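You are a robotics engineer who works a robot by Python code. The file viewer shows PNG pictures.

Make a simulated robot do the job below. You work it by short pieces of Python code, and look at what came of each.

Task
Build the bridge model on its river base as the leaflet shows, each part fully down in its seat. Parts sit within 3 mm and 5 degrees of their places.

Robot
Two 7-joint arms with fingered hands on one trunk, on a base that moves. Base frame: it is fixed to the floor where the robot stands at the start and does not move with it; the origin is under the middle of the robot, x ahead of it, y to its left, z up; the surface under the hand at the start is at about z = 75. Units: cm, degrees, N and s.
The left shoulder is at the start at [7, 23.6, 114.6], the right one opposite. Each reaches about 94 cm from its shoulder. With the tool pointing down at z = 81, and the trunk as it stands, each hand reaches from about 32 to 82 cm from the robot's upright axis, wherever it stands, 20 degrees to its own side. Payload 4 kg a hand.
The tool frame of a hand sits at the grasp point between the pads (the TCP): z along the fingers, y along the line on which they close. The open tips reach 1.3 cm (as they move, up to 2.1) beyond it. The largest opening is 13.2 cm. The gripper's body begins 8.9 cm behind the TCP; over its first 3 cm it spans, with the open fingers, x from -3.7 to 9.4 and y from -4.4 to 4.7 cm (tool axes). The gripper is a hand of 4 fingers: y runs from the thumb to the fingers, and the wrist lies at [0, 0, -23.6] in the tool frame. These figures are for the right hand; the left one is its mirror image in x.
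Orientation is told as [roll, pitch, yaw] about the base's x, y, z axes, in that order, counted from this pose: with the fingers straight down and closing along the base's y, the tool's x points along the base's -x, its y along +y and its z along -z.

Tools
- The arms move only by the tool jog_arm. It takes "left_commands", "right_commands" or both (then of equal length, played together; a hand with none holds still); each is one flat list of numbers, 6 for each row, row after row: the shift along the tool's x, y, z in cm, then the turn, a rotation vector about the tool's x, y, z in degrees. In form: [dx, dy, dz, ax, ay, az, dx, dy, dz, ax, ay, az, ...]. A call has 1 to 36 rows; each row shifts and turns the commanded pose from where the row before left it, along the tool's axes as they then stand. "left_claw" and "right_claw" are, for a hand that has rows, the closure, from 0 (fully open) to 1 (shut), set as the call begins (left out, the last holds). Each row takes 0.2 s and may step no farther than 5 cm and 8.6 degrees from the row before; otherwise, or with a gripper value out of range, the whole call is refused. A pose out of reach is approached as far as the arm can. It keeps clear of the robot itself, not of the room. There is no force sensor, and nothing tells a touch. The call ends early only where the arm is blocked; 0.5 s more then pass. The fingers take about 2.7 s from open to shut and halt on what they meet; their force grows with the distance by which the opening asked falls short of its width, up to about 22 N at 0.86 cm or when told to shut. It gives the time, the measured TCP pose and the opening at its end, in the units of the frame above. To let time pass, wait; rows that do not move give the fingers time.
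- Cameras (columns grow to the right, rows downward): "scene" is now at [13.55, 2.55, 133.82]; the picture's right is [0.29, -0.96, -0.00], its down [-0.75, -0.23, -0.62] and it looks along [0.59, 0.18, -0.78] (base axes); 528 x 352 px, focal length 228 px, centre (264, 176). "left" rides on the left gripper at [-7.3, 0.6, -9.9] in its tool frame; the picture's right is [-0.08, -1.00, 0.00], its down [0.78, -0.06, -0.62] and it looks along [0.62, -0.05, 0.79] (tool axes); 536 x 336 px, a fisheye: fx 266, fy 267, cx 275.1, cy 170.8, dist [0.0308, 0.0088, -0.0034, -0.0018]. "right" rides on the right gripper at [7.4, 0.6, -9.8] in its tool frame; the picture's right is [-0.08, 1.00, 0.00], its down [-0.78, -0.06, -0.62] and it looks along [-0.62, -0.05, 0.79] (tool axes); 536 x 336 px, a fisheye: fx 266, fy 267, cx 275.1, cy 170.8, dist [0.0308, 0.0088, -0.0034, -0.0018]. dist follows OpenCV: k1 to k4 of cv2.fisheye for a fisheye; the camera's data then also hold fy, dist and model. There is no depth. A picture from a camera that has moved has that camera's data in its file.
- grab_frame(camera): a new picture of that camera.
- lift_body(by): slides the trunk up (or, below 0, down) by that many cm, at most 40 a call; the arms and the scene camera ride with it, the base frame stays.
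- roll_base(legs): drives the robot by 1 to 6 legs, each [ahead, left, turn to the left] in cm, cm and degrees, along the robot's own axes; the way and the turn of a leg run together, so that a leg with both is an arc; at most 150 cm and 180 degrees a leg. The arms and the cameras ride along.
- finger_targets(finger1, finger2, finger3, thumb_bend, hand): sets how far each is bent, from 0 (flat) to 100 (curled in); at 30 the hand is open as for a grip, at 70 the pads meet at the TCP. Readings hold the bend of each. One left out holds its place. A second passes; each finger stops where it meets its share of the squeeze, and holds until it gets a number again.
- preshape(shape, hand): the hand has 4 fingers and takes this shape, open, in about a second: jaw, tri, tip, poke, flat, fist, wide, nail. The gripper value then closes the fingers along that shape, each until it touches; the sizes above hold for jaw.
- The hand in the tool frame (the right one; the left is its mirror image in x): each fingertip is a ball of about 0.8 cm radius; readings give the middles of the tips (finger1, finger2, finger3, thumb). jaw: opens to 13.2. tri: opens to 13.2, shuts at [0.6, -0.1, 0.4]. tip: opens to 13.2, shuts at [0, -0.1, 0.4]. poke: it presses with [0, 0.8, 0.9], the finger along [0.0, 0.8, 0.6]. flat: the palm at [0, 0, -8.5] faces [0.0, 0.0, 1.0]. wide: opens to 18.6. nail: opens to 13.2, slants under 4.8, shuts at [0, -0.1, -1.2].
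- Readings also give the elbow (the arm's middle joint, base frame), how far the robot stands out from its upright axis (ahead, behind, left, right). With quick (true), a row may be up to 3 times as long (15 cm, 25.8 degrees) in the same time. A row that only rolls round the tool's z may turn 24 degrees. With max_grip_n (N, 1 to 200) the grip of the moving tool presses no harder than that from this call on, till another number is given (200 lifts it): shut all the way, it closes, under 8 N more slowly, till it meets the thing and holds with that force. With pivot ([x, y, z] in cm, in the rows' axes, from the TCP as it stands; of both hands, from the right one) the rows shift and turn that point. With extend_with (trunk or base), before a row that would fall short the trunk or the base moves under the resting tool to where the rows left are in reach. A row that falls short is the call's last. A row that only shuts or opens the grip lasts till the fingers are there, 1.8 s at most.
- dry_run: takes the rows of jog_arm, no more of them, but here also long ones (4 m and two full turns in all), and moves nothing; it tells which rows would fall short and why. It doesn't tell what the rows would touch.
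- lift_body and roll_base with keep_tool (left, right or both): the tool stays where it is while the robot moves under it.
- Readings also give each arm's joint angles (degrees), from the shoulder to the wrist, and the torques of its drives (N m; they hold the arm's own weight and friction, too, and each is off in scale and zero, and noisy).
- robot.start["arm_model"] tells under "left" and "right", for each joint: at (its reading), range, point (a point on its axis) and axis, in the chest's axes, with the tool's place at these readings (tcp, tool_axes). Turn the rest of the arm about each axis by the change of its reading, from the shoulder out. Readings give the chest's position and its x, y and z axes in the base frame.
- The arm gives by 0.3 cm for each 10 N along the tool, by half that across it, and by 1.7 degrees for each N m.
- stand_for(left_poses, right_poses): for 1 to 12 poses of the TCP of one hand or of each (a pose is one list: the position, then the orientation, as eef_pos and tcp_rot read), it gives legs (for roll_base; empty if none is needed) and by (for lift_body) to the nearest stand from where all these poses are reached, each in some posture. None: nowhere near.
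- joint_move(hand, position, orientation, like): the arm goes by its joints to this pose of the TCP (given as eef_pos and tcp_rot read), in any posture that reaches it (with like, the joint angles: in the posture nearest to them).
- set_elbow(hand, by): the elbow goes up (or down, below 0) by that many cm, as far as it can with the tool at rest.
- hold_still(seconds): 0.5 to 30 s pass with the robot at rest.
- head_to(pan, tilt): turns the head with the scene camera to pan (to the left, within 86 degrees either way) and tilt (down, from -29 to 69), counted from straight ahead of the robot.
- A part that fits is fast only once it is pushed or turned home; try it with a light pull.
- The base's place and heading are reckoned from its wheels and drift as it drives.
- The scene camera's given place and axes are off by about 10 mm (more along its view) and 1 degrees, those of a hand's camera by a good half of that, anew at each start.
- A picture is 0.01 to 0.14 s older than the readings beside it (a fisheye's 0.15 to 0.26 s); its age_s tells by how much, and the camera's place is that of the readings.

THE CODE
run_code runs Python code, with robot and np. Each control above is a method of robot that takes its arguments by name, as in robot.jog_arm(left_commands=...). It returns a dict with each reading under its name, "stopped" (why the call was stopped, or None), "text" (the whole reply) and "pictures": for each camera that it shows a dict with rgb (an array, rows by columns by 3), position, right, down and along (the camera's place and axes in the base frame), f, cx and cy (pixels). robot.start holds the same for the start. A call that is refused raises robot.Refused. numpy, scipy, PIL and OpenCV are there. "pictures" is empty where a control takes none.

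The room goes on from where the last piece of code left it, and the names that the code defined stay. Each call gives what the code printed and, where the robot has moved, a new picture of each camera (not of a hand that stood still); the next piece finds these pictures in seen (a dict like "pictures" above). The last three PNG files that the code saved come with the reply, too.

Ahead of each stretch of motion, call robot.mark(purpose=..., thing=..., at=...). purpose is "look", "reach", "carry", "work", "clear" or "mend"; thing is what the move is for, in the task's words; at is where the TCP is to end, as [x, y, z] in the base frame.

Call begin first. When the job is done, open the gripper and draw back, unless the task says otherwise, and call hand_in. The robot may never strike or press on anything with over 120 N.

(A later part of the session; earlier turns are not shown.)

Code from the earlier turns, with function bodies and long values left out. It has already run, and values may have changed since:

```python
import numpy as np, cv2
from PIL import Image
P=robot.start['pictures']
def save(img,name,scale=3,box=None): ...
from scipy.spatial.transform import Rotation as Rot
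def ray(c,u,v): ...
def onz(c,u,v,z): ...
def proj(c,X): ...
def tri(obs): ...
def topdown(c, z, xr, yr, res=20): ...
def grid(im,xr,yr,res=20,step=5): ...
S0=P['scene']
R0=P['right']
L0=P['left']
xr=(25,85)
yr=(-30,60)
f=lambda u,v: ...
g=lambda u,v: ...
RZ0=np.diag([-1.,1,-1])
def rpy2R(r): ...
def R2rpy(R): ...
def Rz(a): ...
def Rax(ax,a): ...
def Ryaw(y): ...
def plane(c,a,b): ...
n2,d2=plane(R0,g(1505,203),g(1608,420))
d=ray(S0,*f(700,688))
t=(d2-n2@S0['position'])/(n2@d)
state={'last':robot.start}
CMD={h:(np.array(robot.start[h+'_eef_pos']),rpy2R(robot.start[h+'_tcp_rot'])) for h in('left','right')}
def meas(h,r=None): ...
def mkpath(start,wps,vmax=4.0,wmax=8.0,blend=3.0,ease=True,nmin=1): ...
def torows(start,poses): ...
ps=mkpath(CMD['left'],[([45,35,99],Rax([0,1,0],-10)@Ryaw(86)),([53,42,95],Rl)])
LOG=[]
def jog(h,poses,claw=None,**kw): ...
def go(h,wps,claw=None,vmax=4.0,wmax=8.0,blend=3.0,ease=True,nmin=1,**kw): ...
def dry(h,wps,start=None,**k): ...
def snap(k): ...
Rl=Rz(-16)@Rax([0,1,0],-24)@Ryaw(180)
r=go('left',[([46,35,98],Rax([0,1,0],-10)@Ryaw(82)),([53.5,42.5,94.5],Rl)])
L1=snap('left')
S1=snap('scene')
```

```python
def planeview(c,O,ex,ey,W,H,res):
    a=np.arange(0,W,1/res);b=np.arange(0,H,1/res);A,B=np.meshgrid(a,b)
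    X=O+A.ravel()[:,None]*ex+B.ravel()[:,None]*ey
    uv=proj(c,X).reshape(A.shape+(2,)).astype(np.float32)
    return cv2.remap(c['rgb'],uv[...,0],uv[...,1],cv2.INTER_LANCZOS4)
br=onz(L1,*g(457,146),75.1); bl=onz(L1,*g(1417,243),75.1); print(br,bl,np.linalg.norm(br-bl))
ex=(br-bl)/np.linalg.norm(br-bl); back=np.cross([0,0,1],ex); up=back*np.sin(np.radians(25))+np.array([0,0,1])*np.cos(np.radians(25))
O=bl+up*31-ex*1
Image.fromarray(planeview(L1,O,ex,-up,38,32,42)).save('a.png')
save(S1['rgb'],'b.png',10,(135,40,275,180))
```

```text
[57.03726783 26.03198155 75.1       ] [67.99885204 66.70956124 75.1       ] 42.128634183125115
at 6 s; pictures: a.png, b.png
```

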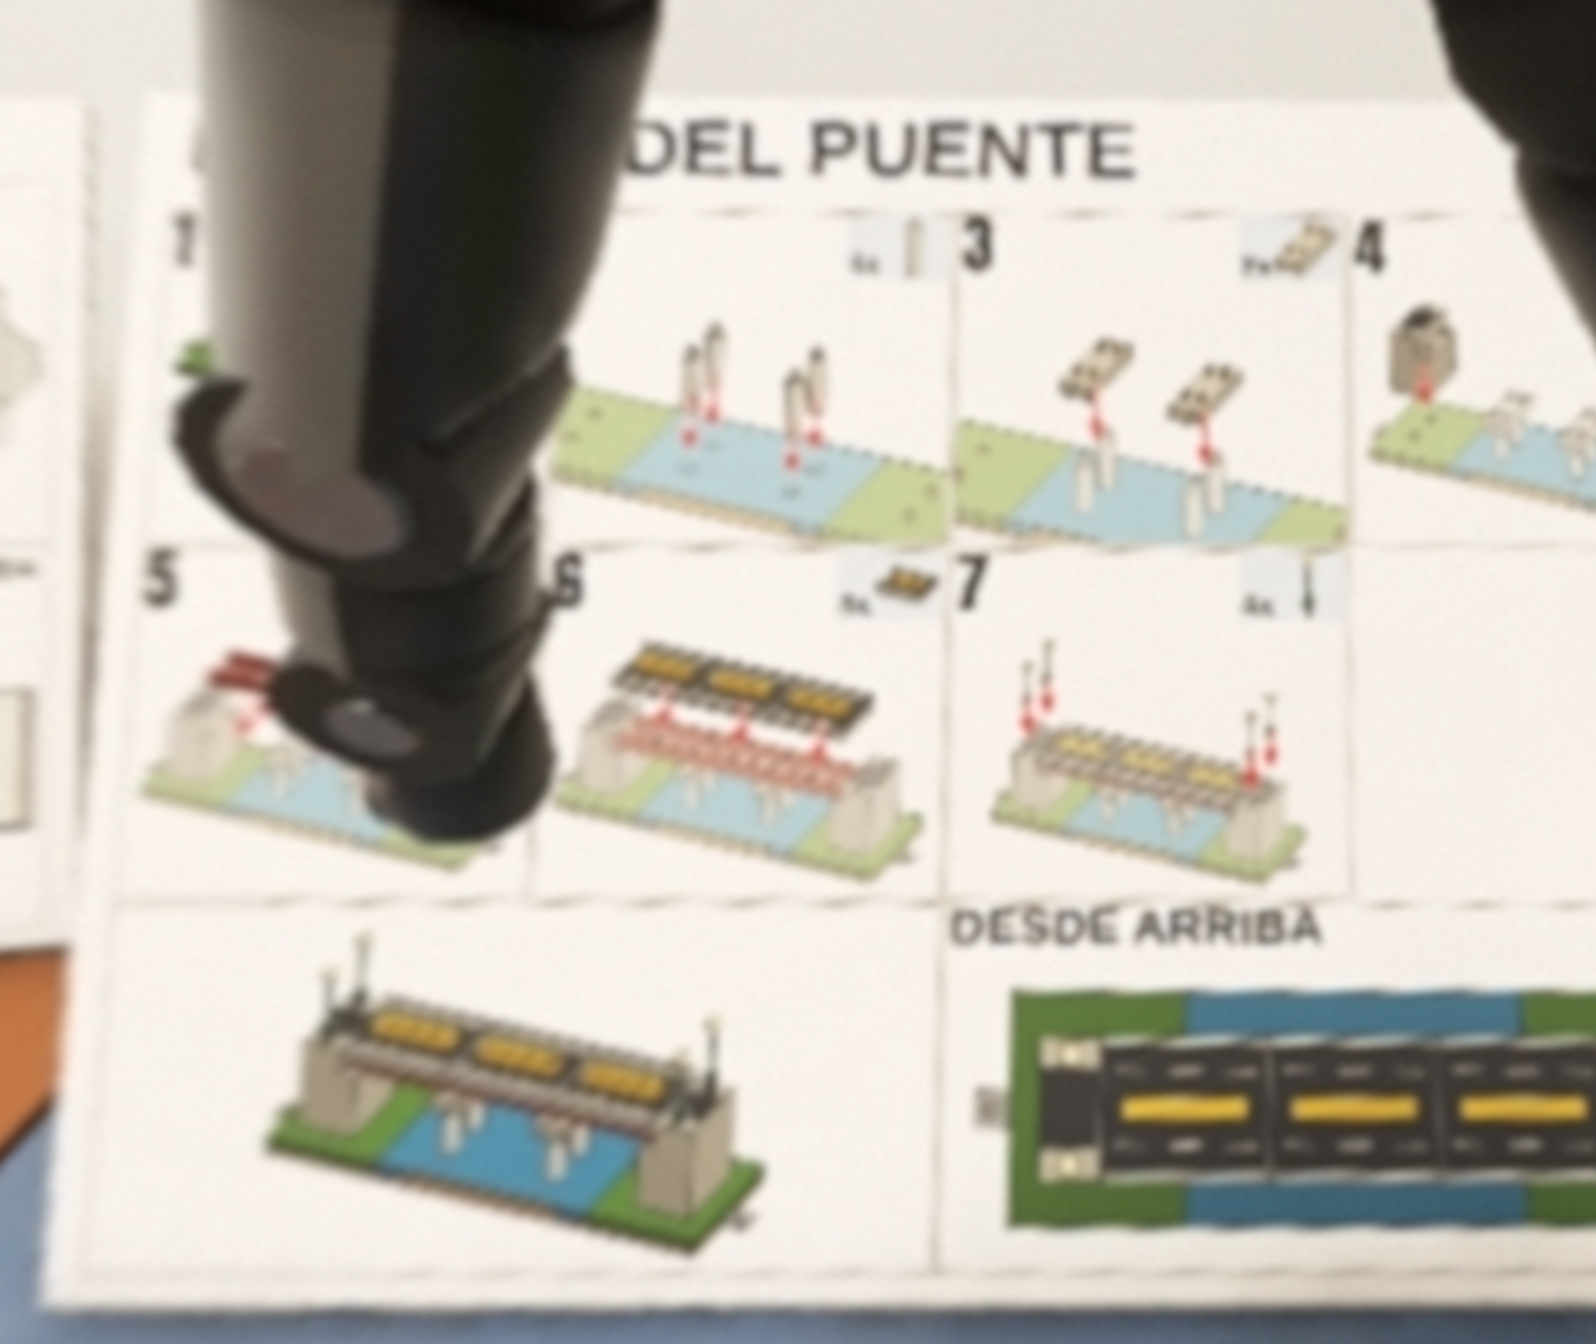

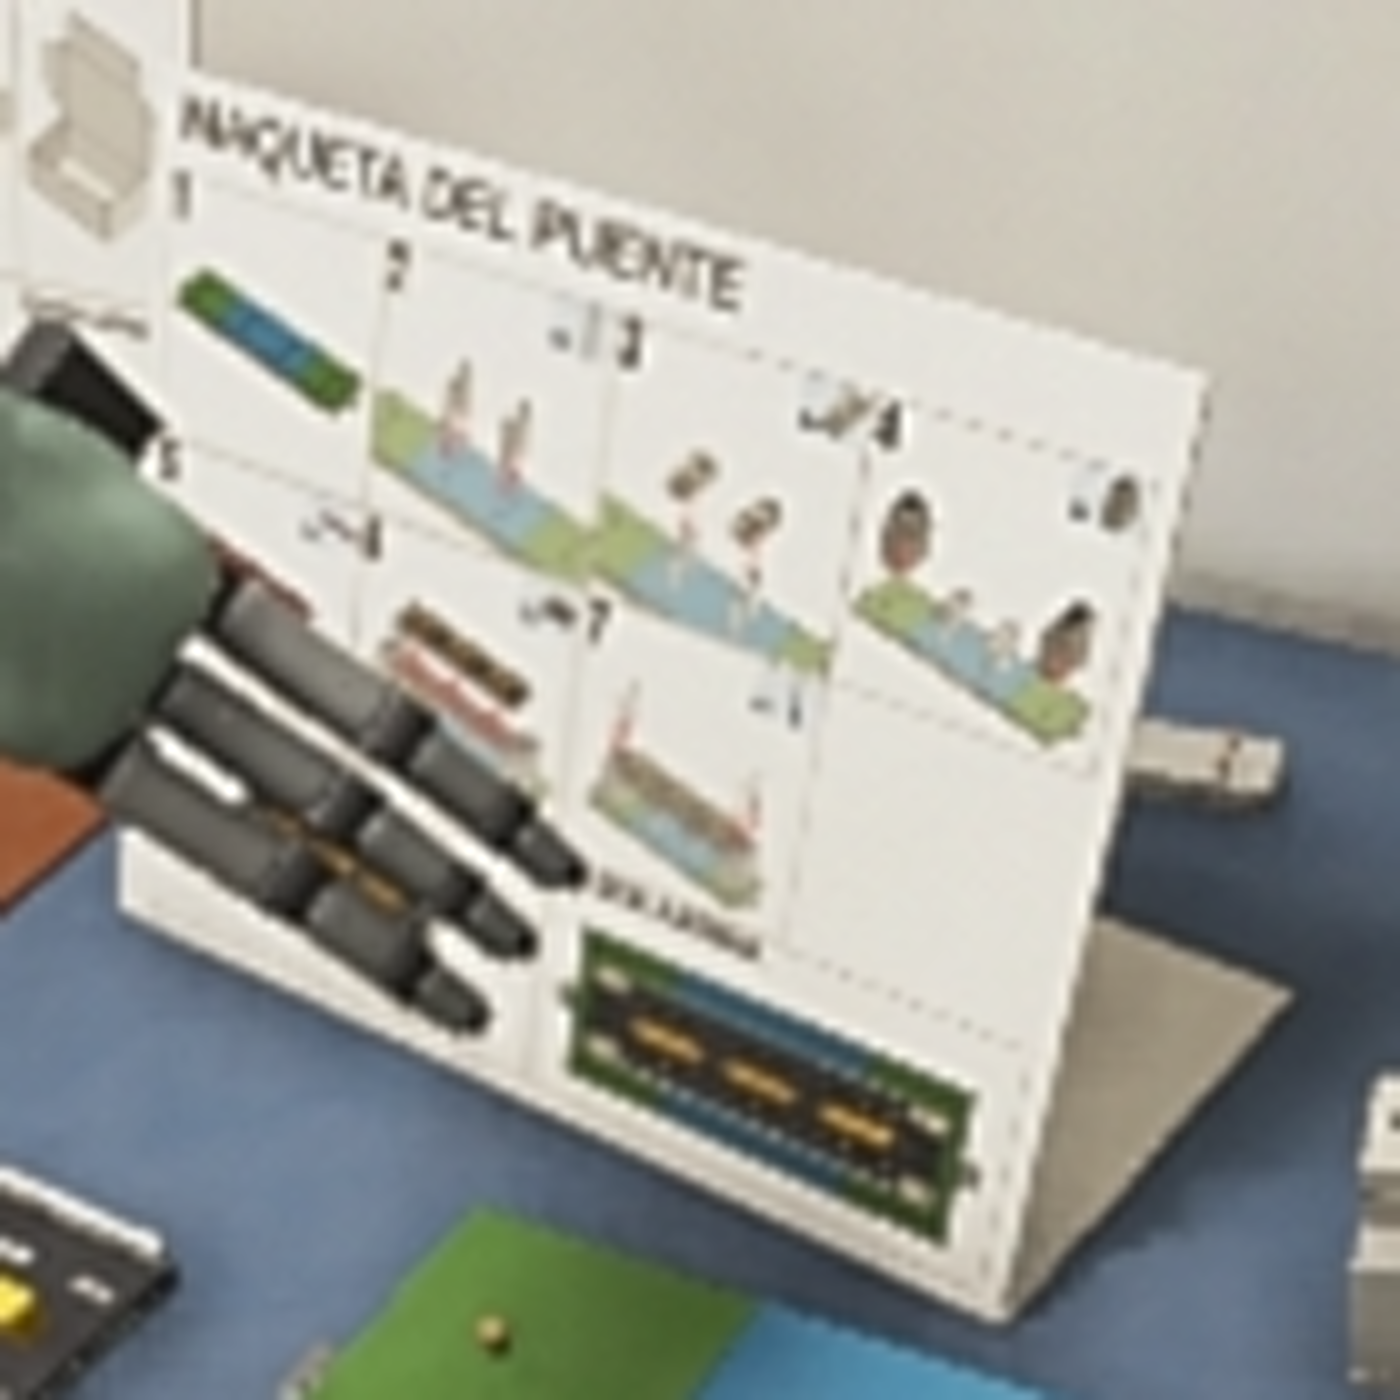

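```python
for nm,uv in dict(colL=(905,458),colR=(1090,465),c1=(795,432),c2=(895,525),c3=(1145,482),c4=(808,280),c5=(1188,365),t1=(843,328),t2=(833,470),t3=(900,295)).items():
    print(nm,[np.round(onz(L0,*g(*uv),z)[:2],1) for z in (0,10,20,30,40)])
print('scene base front',[np.round(onz(S0,u,v,z)[:2],1) for (u,v) in((253,314),(302,330),(240,322),(313,347)) for z in (20,30)])
print('legs',[np.round(onz(S0,u,v,0)[:2],1) for (u,v) in((160,250),(172,255),(324,326),(342,335))])
print('leg tops',[np.round(onz(S0,u,v,z)[:2],1) for (u,v) in((103,193),(122,201),(365,303),(400,317)) for z in (60,70)])
save(S1['rgb'],'b.png',3)
r=robot.stand_for(left_poses=[[88,52,77,0,0,100],[89,39,82,0,0,100],[86,28,77,0,0,100]]); print(r['text'])
r=robot.stand_for(right_poses=[[88,52,77,0,0,80],[89,39,82,0,0,80],[86,28,77,0,0,80]]); print(r['text'])
```

```text
colL [array([-24.5,   8.4]), array([-17.8,  10.1]), array([-11.2,  11.8]), array([-4.5, 13.5]), array([ 2.1, 15.2])]
colR [array([-23.1, -23.8]), array([-16.6, -19.1]), array([-10. , -14.5]), array([-3.5, -9.8]), array([ 3. , -5.2])]
c1 [array([-20.9,  26.8]), array([-14.6,  26.8]), array([-8.2, 26.8]), array([-1.9, 26.9]), array([ 4.4, 26.9])]
c2 [array([-38.7,   8.2]), array([-30.7,   9.9]), array([-22.8,  11.7]), array([-14.8,  13.4]), array([-6.9, 15.1])]
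c3 [array([-25.7, -35.2]), array([-18.9, -29.5]), array([-12.1, -23.8]), array([ -5.4, -18.1]), array([  1.4, -12.4])]
c4 [array([ 5.3, 26.4]), array([ 9.2, 26.5]), array([13.1, 26.5]), array([17. , 26.6]), array([21. , 26.6])]
c5 [array([ -2.2, -35.6]), array([  2.4, -29.9]), array([  7. , -24.1]), array([ 11.6, -18.4]), array([ 16.3, -12.6])]
t1 [array([-2. , 20.7]), array([ 2.6, 21.3]), array([ 7.2, 21.9]), array([11.8, 22.4]), array([16.4, 23. ])]
t2 [array([-27.8,  20.1]), array([-20.9,  20.7]), array([-13.9,  21.3]), array([-7., 22.]), array([-0. , 22.6])]
t3 [array([ 4. , 12.9]), array([ 8.1, 14.2]), array([12.1, 15.5]), array([16.2, 16.8]), array([20.2, 18.1])]
scene base front [array([25.7, 11.3]), array([24.7, 10.5]), array([ 26.3, -10. ]), array([25.1, -8.9]), array([21.4, 15.6]), array([20.7, 14.4]), array([ 22. , -15.3]), array([ 21.2, -13.7])]
legs [array([42.8, 76.3]), array([42.3, 67.9]), array([ 33.3, -22.3]), array([ 32.2, -31. ])]
leg tops [array([42.9, 77.2]), array([38.9, 67.1]), array([42. , 67.7]), array([38.1, 58.9]), array([ 33.4, -21.6]), array([ 30.7, -18.3]), array([ 32.7, -31. ]), array([ 30.1, -26.4])]
legs: [[30.0, 15.0, 0.0]]
by: 0.0
legs: [[37.5, 37.5, 0.0]]
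by: -10.0
at 6 s; pictures: scene, b.png
```

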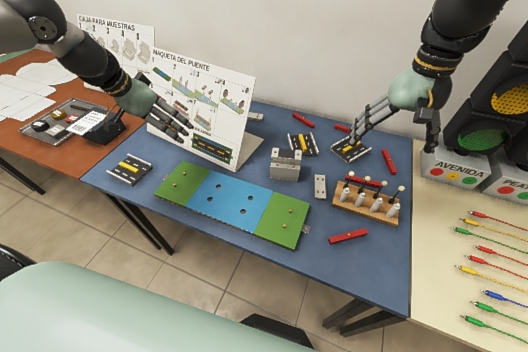

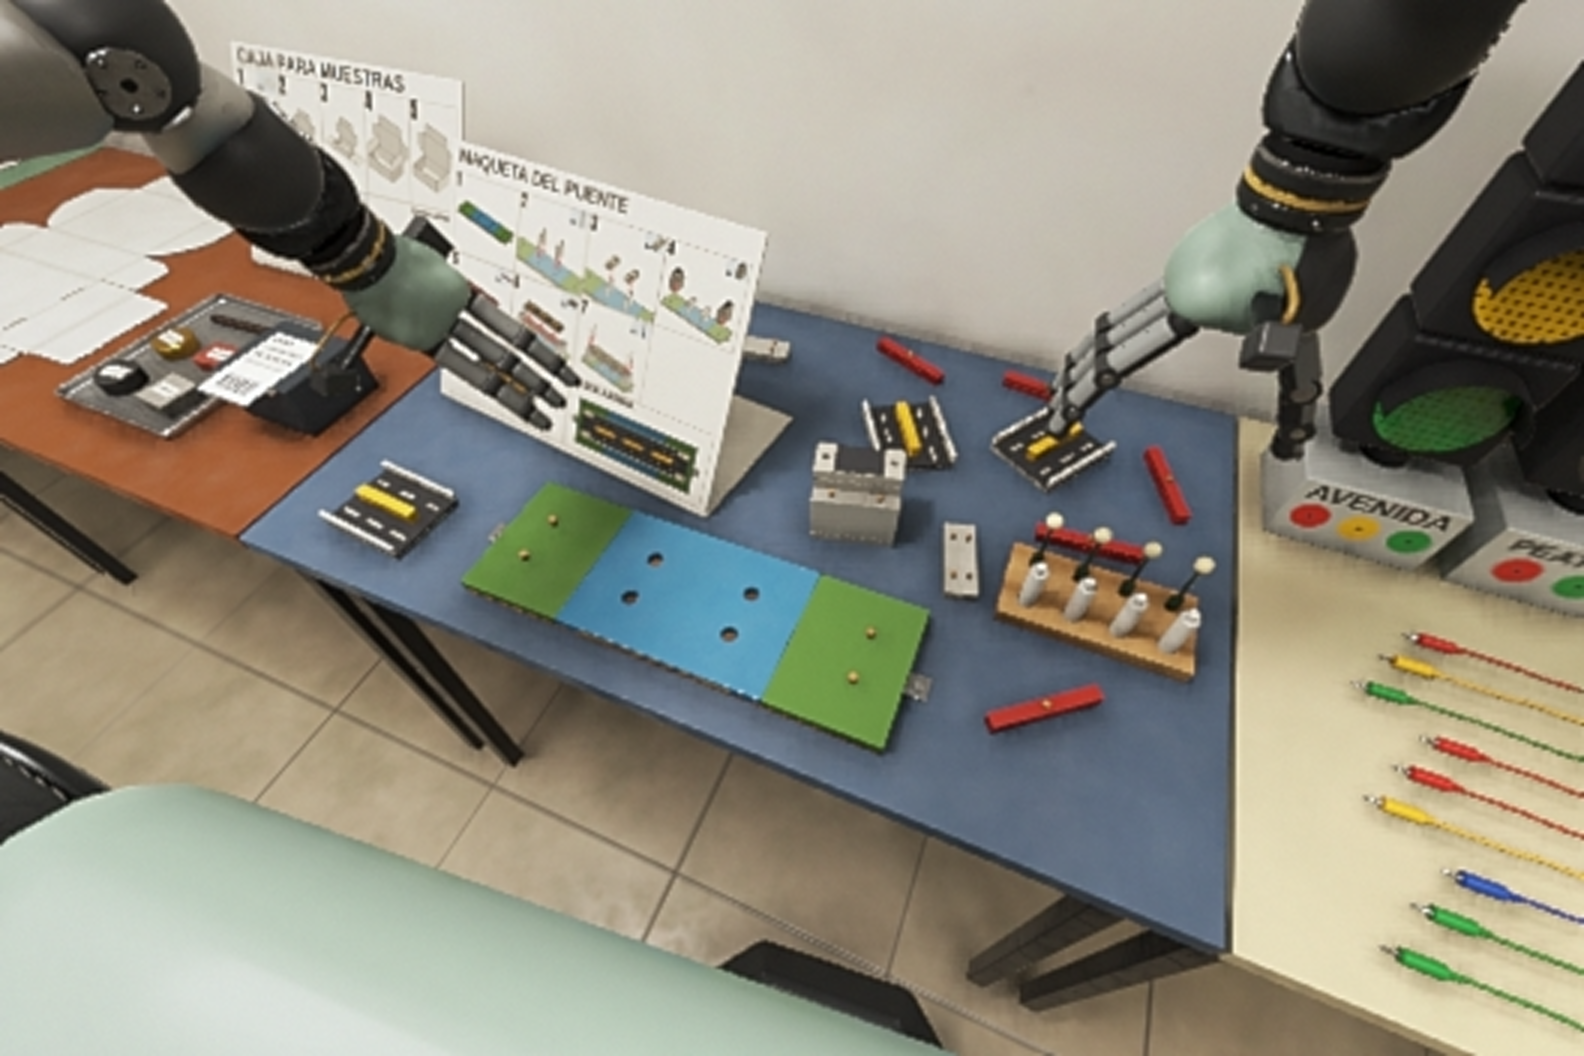

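```python
st0={a:b for a,b in robot.start.items() if a not in('pictures','text')}
for k,c in (('scene',S0),('right',R0),('left',L0)): c['name']=k; c['state']=st0; c['t']=0
def tips(c,h=None):
    h=h or c['name']; s=c['state']; p=np.array(s[h+'_eef_pos']); R=rpy2R(s[h+'_tcp_rot'])
    return p+np.array(s[h+'_fingertips'])@R.T
def sphere_outline(c,X,r,n=40):
    d=np.array(X)-np.array(c['position']); D=np.linalg.norm(d); d/=D
    a=np.cross(d,c['down']); a/=np.linalg.norm(a); b=np.cross(d,a)
    t=np.linspace(0,2*np.pi,n); rr=r*np.sqrt(1-(r/D)**2)
    return X-d*r*r/D+rr*(np.cos(t)[:,None]*a+np.sin(t)[:,None]*b)
def view(c,box=None,scale=None,lines=(),pts=(),name=None,gamma=1.0,ticks=True,rot=False):
    H,W=c['rgb'].shape[:2]
    box=box or (0,0,W,H); box=(max(0,int(box[0])),max(0,int(box[1])),min(W,int(box[2])),min(H,int(box[3])))
    scale=scale or max(1,int(min(1500/(box[2]-box[0]),1100/(box[3]-box[1]))))
    img=c['rgb'][box[1]:box[3],box[0]:box[2]]
    if gamma!=1: img=(255*(img/255.)**gamma).astype(np.uint8)
    im=cv2.resize(img,None,fx=scale,fy=scale,interpolation=cv2.INTER_CUBIC)
    T=lambda uv:((np.array(uv)-box[:2]+.5)*scale-.5)
    for i,L in enumerate(lines):
        col=(0,255,255)
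        if isinstance(L,tuple): L,col=L
        q=T(proj(c,L)); cv2.polylines(im,[np.round(q*16).astype(np.int32)],False,col,1,cv2.LINE_AA,4)
    for p_ in pts:
        q=T(proj(c,p_)[0] if len(p_)==3 else p_); cv2.drawMarker(im,tuple(int(round(x)) for x in q),(255,0,255),cv2.MARKER_CROSS,9,1)
    if ticks:
        st=10 if scale>=5 else 20 if scale>=3 else 50
        for u in range(-(-box[0]//st)*st,box[2],st):
            x=int(T([u,0])[0]); cv2.line(im,(x,0),(x,8),(255,255,0),1); cv2.putText(im,str(u),(x-12,20),0,0.4,(255,255,0),1)
        for v in range(-(-box[1]//st)*st,box[3],st):
            y=int(T([0,v])[1]); cv2.line(im,(0,y),(8,y),(255,255,0),1); cv2.putText(im,str(v),(10,y+4),0,0.4,(255,255,0),1)
    if name: Image.fromarray(im).save(name); print(name,'box',box,'scale',scale)
    return im
view(R0,(80,60,500,260),4,[sphere_outline(R0,t,0.8) for t in tips(R0)],name='a.png',gamma=0.6)
view(L1,(60,70,480,260),4,[sphere_outline(L1,t,0.8) for t in tips(L1)],name='b.png',gamma=0.6)
r=robot.dry_run(right_commands=[0,0,1,0,0,0]); print(r.keys())
```

```text
a.png box (80, 60, 500, 260) scale 4
b.png box (60, 70, 480, 260) scale 4
dict_keys(['stopped', 'text', 'every row is in reach', 'right fingertips at the last pose, as now bent (base frame)', 'pictures'])
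at 6 s; pictures: scene, a.png, b.png
```

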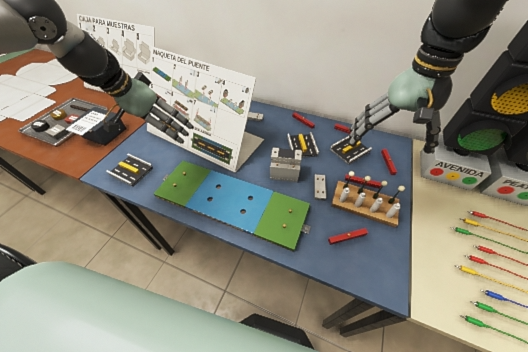

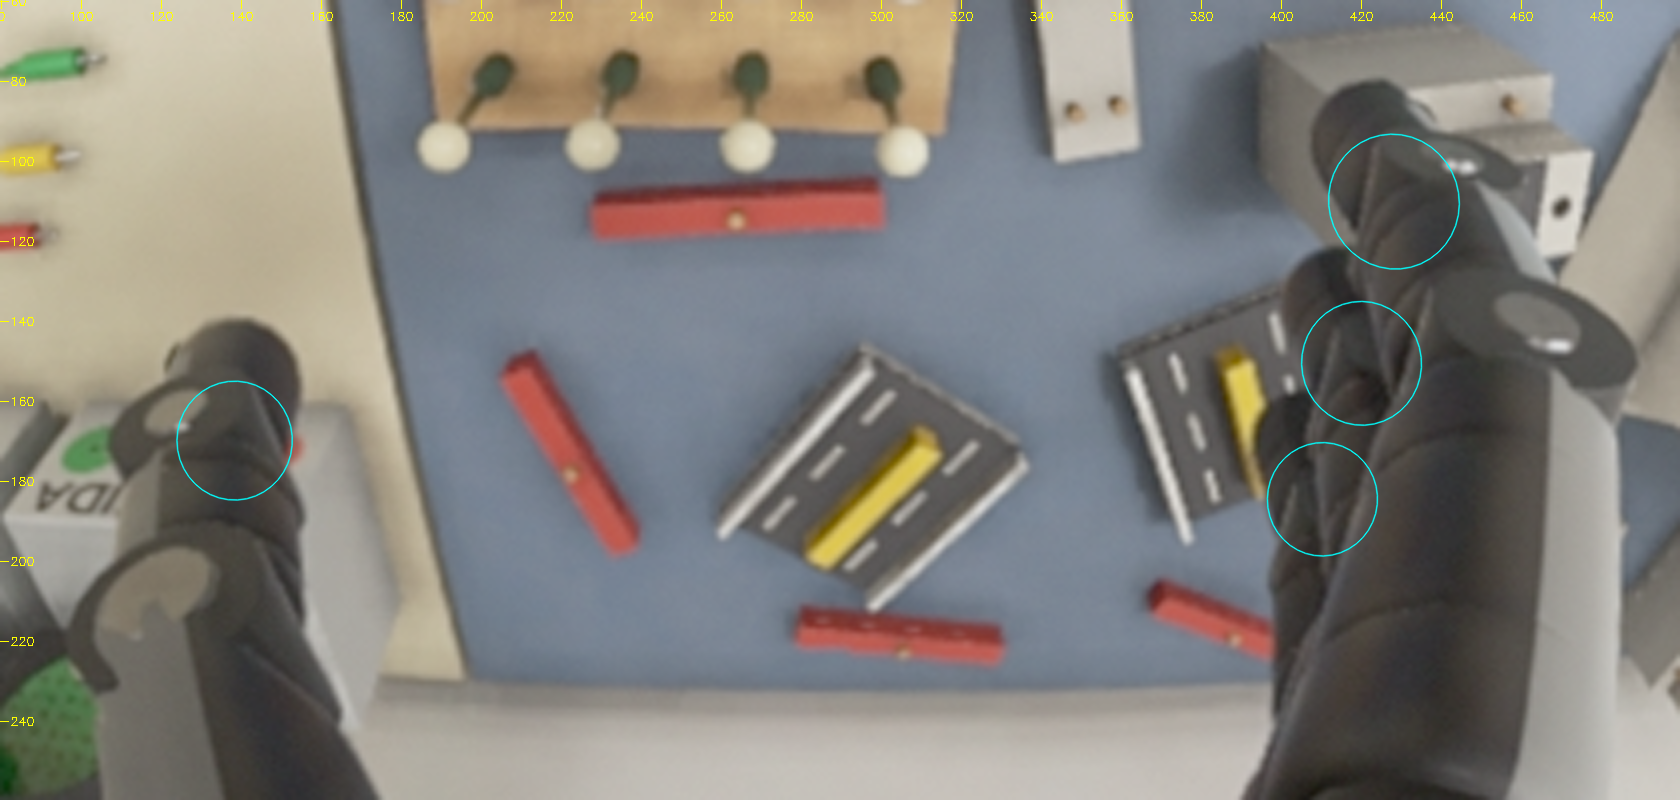

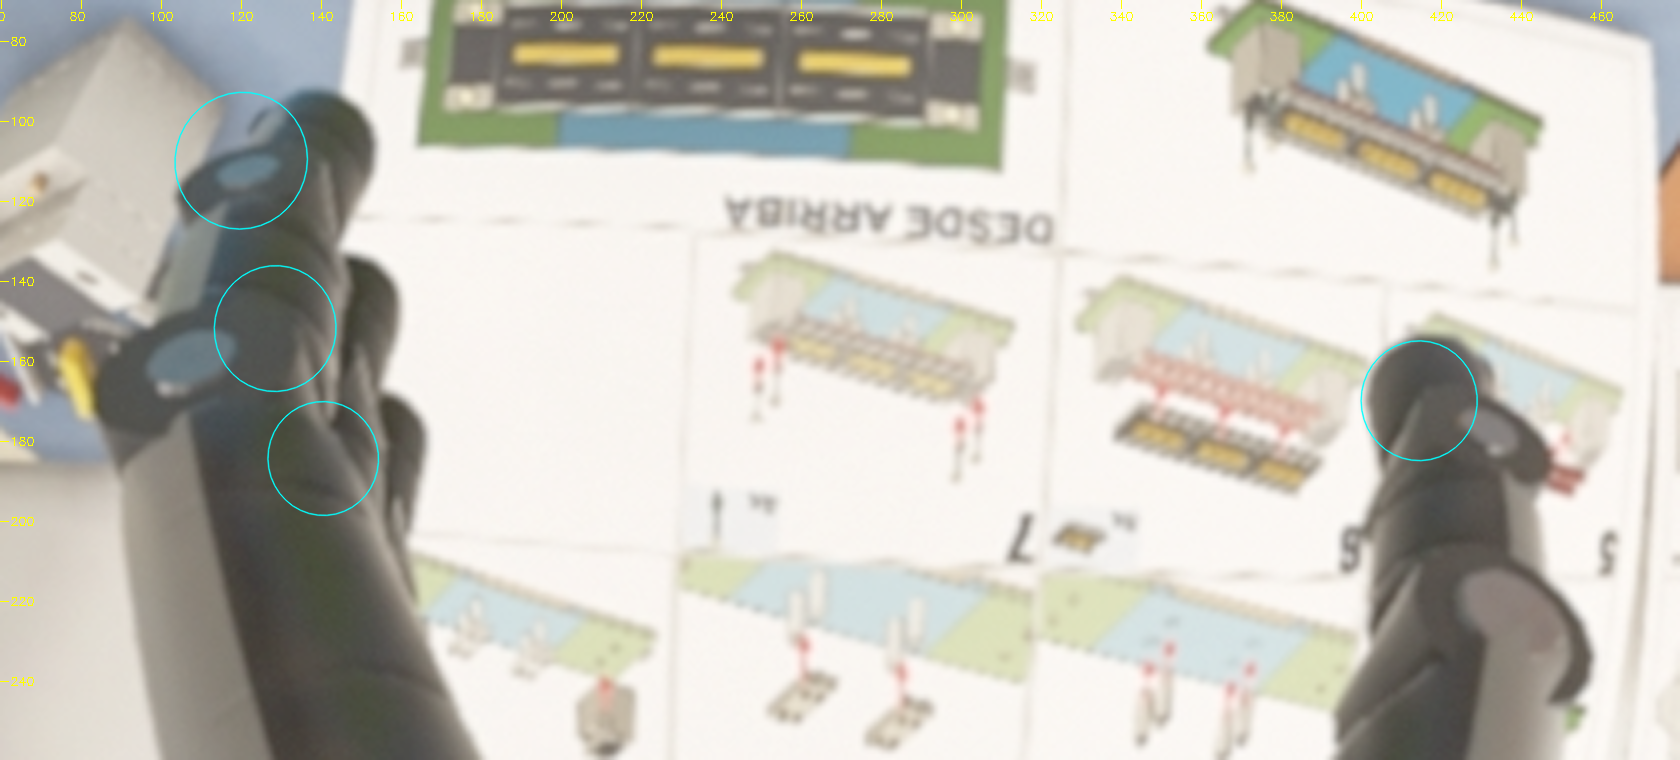

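```python
print(np.round(onz(R0,304,220,76),1),np.round(onz(R0,388,217,76),1),np.round(onz(R0,222,174,76),1))
base=[[53.5,-23.3,81,0,0,-5],[53.5,-9.5,81,0,0,-5],[43.5,29,82,0,0,-5],[49,29,82,0,0,-5],[42.5,17.5,82,0,0,-5],[42.5,17.5,92,0,0,-5],[41,3,96,0,0,-5],[50,42,94,0,0,30]]
for extra in ([],[[78,-11,78,0,0,45],[75,-24,76,0,0,20],[76,6,78,0,0,20]],[[85,-12,76,0,0,86],[85,7,76,0,0,60],[78,-11,78,0,0,45],[75,-24,76,0,0,20]]):
    r=robot.stand_for(right_poses=base+extra); print(r['text'])
AM=robot.start['arm_model']
def fk(h,q):
    m=AM[h]; T=np.eye(4); pts=[]
    for i in range(7):
        p=np.array(m['point'][i]); pts.append(T[:3,:3]@p+T[:3,3])
        Rr=Rax(m['axis'][i],q[i]-m['at'][i]); Ti=np.eye(4); Ti[:3,:3]=Rr; Ti[:3,3]=p-Rr@p; T=T@Ti
    return T[:3,:3]@np.array(m['tcp'])+T[:3,3],T[:3,:3]@np.array(m['tool_axes']).T,np.array(pts)
p,R,pts=fk('left',state['last']['left_joint angles']); print(p+state['last']['chest position'],R2rpy(R),pts[3]+state['last']['chest position'])
from scipy.optimize import least_squares
def ik(h,p,R,chest,q0,w=0.02):
    lo,hi=np.array(AM[h]['range']).T
    def res(q):
        a,B,pts=fk(h,q); return np.r_[a+chest-p,np.degrees(Rot.from_matrix(B@R.T).as_rotvec())*0.5,w*0.1*(q-q0)]
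    s=least_squares(res,np.clip(q0,lo+1,hi-1),bounds=(lo,hi)); a,B,pts=fk(h,s.x)
    return s.x,np.linalg.norm(s.fun[:6]),pts+chest
q0=np.array(AM['right']['at'])
for bx,by,tz in((12,15,0),(18,15,0),(18,15,10)):
    print(bx,by,tz)
    for b in base+extra:
        q,e,pts=ik('right',np.array(b[:3]),rpy2R(b[3:]),np.array([bx+.3,by,114.6+tz]),q0); print('  ',b,np.round(q),round(e,2),np.round(pts[3]))
```

```text
[ 87.4 -10.   76. ] [88.6  8.  76. ] [ 74.5 -24.   76. ]
legs: [[0.0, 30.0, 0.0]]
by: 0.0
legs: [[7.5, 15.0, 0.0], [0.0, 0.0, 30.0]]
by: -20.0
legs: [[7.5, 15.0, 0.0], [0.0, 0.0, 30.0]]
by: -20.0
[53.15030704 42.4343208  95.19443231] [-6.16255092e-02  2.42284431e+01  1.63855016e+02] [ 14.20353484  56.07339524 125.12282045]
12 15 0
   [53.5, -23.3, 81, 0, 0, -5] [ 117.   71. -127.  120.  -76.    2.   52.] 0.0 [ 32. -41. 119.]
   [53.5, -9.5, 81, 0, 0, -5] [ 111.   50. -122.  127.  -70.    2.   78.] 0.0 [ 42. -34. 122.]
   [43.5, 29, 82, 0, 0, -5] [ 102.  -14. -102.  104.  -73.    8.  123.] 0.0 [ 51.   3. 121.]
   [49, 29, 82, 0, 0, -5] [ 102.  -12. -104.   96.  -72.   11.  113.] 0.0 [ 52.   2. 121.]
   [42.5, 17.5, 82, 0, 0, -5] [ 104.    3. -104.  126.  -71.    4.  127.] 0.0 [ 53.  -7. 122.]
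   [42.5, 17.5, 92, 0, 0, -5] [116.   6. -94. 128. -73.  20. 129.] 0.0 [ 50.  -9. 130.]
   [41, 3, 96, 0, 0, -5] [115.  33. -84. 144. -84.  30. 119.] 1.5 [ 47. -25. 128.]
   [50, 42, 94, 0, 0, 30] [117. -23. -97.  77. -72.  27.  74.] 3.66 [ 47.   8. 128.]
   [85, -12, 76, 0, 0, 86] [  89.    4. -147.   22.  -58.   50.  -52.] 0.47 [ 54.  -9. 111.]
   [85, 7, 76, 0, 0, 60] [  89.  -12. -147.   23.  -55.   49.   -8.] 1.65 [ 53.   0. 112.]
   [78, -11, 78, 0, 0, 45] [ 105.   19. -140.   65.  -53.   31.    5.] 0.0 [ 52. -18. 121.]
   [75, -24, 76, 0, 0, 20] [ 104.   34. -139.   66.  -56.   26.   15.] 0.0 [ 48. -27. 120.]
18 15 0
   [53.5, -23.3, 81, 0, 0, -5] [ 117.   80. -125.  131.  -81.   -2.   54.] 0.0 [ 33. -42. 117.]
   [53.5, -9.5, 81, 0, 0, -5] [ 112.   54. -123.  138.  -71.   -2.   85.] 0.0 [ 46. -35. 122.]
   [43.5, 29, 82, 0, 0, -5] [ 103.  -18. -100.  111.  -73.    7.  134.] 0.0 [ 56.   5. 121.]
   [49, 29, 82, 0, 0, -5] [ 102.  -14. -102.  105.  -73.    8.  124.] 0.0 [ 57.   3. 121.]
   [42.5, 17.5, 82, 0, 0, -5] [ 104.   -3. -102.  133.  -71.    2.  140.] 0.0 [ 59.  -4. 123.]
   [42.5, 17.5, 92, 0, 0, -5] [117.   2. -89. 136. -71.  20. 142.] 0.0 [ 56.  -7. 131.]
   [41, 3, 96, 0, 0, -5] [114.  25. -80. 144. -84.  36. 127.] 5.42 [ 55. -21. 128.]
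   [50, 42, 94, 0, 0, 30] [121. -23. -96.  87. -67.  28.  86.] 3.65 [ 51.   8. 130.]
   [85, -12, 76, 0, 0, 86] [ 104.   17. -147.   62.  -46.   35.  -33.] 0.0 [ 58. -17. 120.]
   [85, 7, 76, 0, 0, 60] [ 101.   -4. -144.   54.  -47.   39.    8.] 0.0 [ 59.  -5. 119.]
   [78, -11, 78, 0, 0, 45] [ 108.   29. -134.   83.  -57.   19.    9.] 0.0 [ 55. -24. 122.]
   [75, -24, 76, 0, 0, 20] [ 107.   45. -135.   84.  -59.   16.   18.] 0.0 [ 51. -32. 120.]
18 15 10
   [53.5, -23.3, 81, 0, 0, -5] [ 106.   74. -135.  123.  -62.  -12.   49.] 0.0 [ 37. -41. 126.]
   [53.5, -9.5, 81, 0, 0, -5] [  98.   50. -129.  129.  -61.  -15.   78.] 0.0 [ 49. -34. 126.]
   [43.5, 29, 82, 0, 0, -5] [  89.  -20. -111.  104.  -70.   -5.  128.] 0.0 [ 57.   6. 123.]
   [49, 29, 82, 0, 0, -5] [  90.  -17. -111.   98.  -69.   -2.  119.] 0.0 [ 57.   4. 124.]
   [42.5, 17.5, 82, 0, 0, -5] [  90.   -5. -114.  125.  -70.  -13.  132.] 0.0 [ 59.  -3. 123.]
   [42.5, 17.5, 92, 0, 0, -5] [ 104.   -3. -102.  133.  -71.    2.  140.] 0.0 [ 59.  -4. 133.]
   [41, 3, 96, 0, 0, -5] [ 98.  22. -93. 144. -84.  11. 127.] 5.37 [ 58. -19. 129.]
   [50, 42, 94, 0, 0, 30] [ 94. -23. -92.  84. -81.   4.  77.] 4.31 [ 56.   8. 127.]
   [85, -12, 76, 0, 0, 86] [  90.   13. -147.   50.  -41.   33.  -34.] 0.0 [ 59. -15. 122.]
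   [85, 7, 76, 0, 0, 60] [  86.   -8. -147.   38.  -44.   38.    4.] 0.0 [ 59.  -2. 120.]
   [78, -11, 78, 0, 0, 45] [  97.   25. -137.   76.  -48.   16.    9.] 0.0 [ 57. -22. 126.]
   [75, -24, 76, 0, 0, 20] [  95.   40. -137.   75.  -48.   14.   19.] 0.0 [ 53. -29. 125.]
at 6 s; pictures: scene
```

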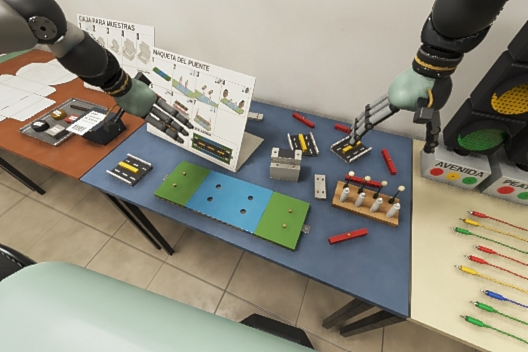

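```python
def rec(r):
    state['last']=r
    for k,c in r['pictures'].items():
        c=dict(c); c['name']=k; c['t']=r['clock']; c['state']={a:b for a,b in r.items() if a not in('pictures','text')}; LOG.append(c)
def resync(r,hands=('left','right')):
    for h in hands: CMD[h]=meas(h,r)
robot.mark(purpose='clear',thing='leaflet',at=[35,40,101])
r=go('left',[([35,40,101],Ryaw(85))])
robot.mark(purpose='reach',thing='pillar',at=[54.3,-13.1,101.4])
r=robot.roll_base(legs=[[10,22,0]],keep_tool='right'); rec(r); print(r['text']); resync(r)
S2=snap('scene');L2=snap('left');R2=snap('right')
```

```text
left t=8.4 pos [ 34.93  40.11 101.22] rot [0.0, 0.1, 85.1] err [-0.07  0.11  0.22] [-0.1  0.   0.1] w 13.19 stopped None
clock: 13.9
left_eef_pos: [44.96, 61.61, 101.28]
left_tcp_rot: [0.0, -0.1, 85.2]
left_width: 13.19
left_shape: jaw
left_bend: [30.0, 30.0, 30.0, 30.0]
left_fingertips: [[-2.31, 7.4, 0.5], [0.01, 7.45, 0.41], [2.31, 7.38, 0.55], [0.03, -7.56, 0.44]]
left_joint angles: [7.7, 130.6, 3.4, 131.3, -68.5, 36.9, -47.8]
left_joint torques: [6.22, 12.6, 5.67, -5.28, 0.04, -0.13, 0.06]
left_elbow: [17.06, 71.58, 137.36]
right_eef_pos: [54.3, -13.57, 101.55]
right_tcp_rot: [0.1, 0.1, -0.1]
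right_width: 13.2
right_shape: jaw
right_bend: [30.0, 30.0, 30.0, 30.0]
right_fingertips: [[2.3, 7.36, 0.53], [0.0, 7.44, 0.5], [-2.27, 7.4, 0.44], [-0.03, -7.52, 0.43]]
right_joint angles: [151.5, 54.6, -136.5, 115.5, -84.2, 31.5, 48.6]
right_joint torques: [14.03, -9.41, 7.69, -3.03, -0.32, 0.27, 0.18]
right_elbow: [29.23, -29.29, 132.53]
trunk travel left (down, up): [-62.5, 31.5]
robot x, y, heading: [9.97, 21.29, -0.0]
stands out: [49.8, 28.8, 58.2, 59.0]
chest position: [10.25, 21.73, 114.44]
chest axes: [[1.0, -0.0005, -0.002], [0.0005, 1.0, 0.0002], [0.002, -0.0002, 1.0]]
head pan, tilt: [17.0, 51.5]
at 14 s; pictures: scene, right, left
```

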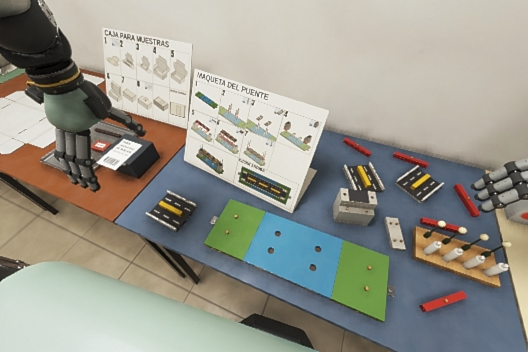

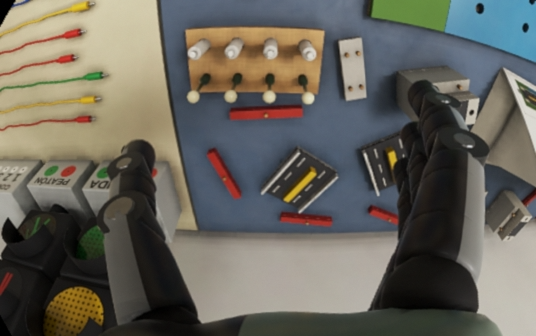

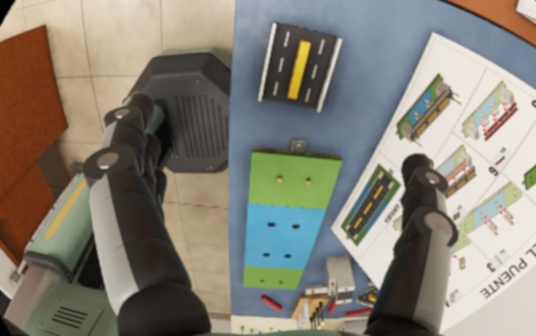

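```python
robot.mark(purpose='look',thing='river base and pillar rack',at=[54.3,-13.5,101.5])
r=robot.head_to(pan=-10,tilt=56); rec(r); S3=snap('scene')
view(S3,(60,40,460,300),4,name='a.png')
view(R2,(175,15,385,135),8,name='b.png')
view(L2,(225,10,365,300),5,name='c.png')
```

```text
a.png box (60, 40, 460, 300) scale 4
b.png box (175, 15, 385, 135) scale 8
c.png box (225, 10, 365, 300) scale 5
at 15 s; pictures: scene, a.png, b.png, c.png
```

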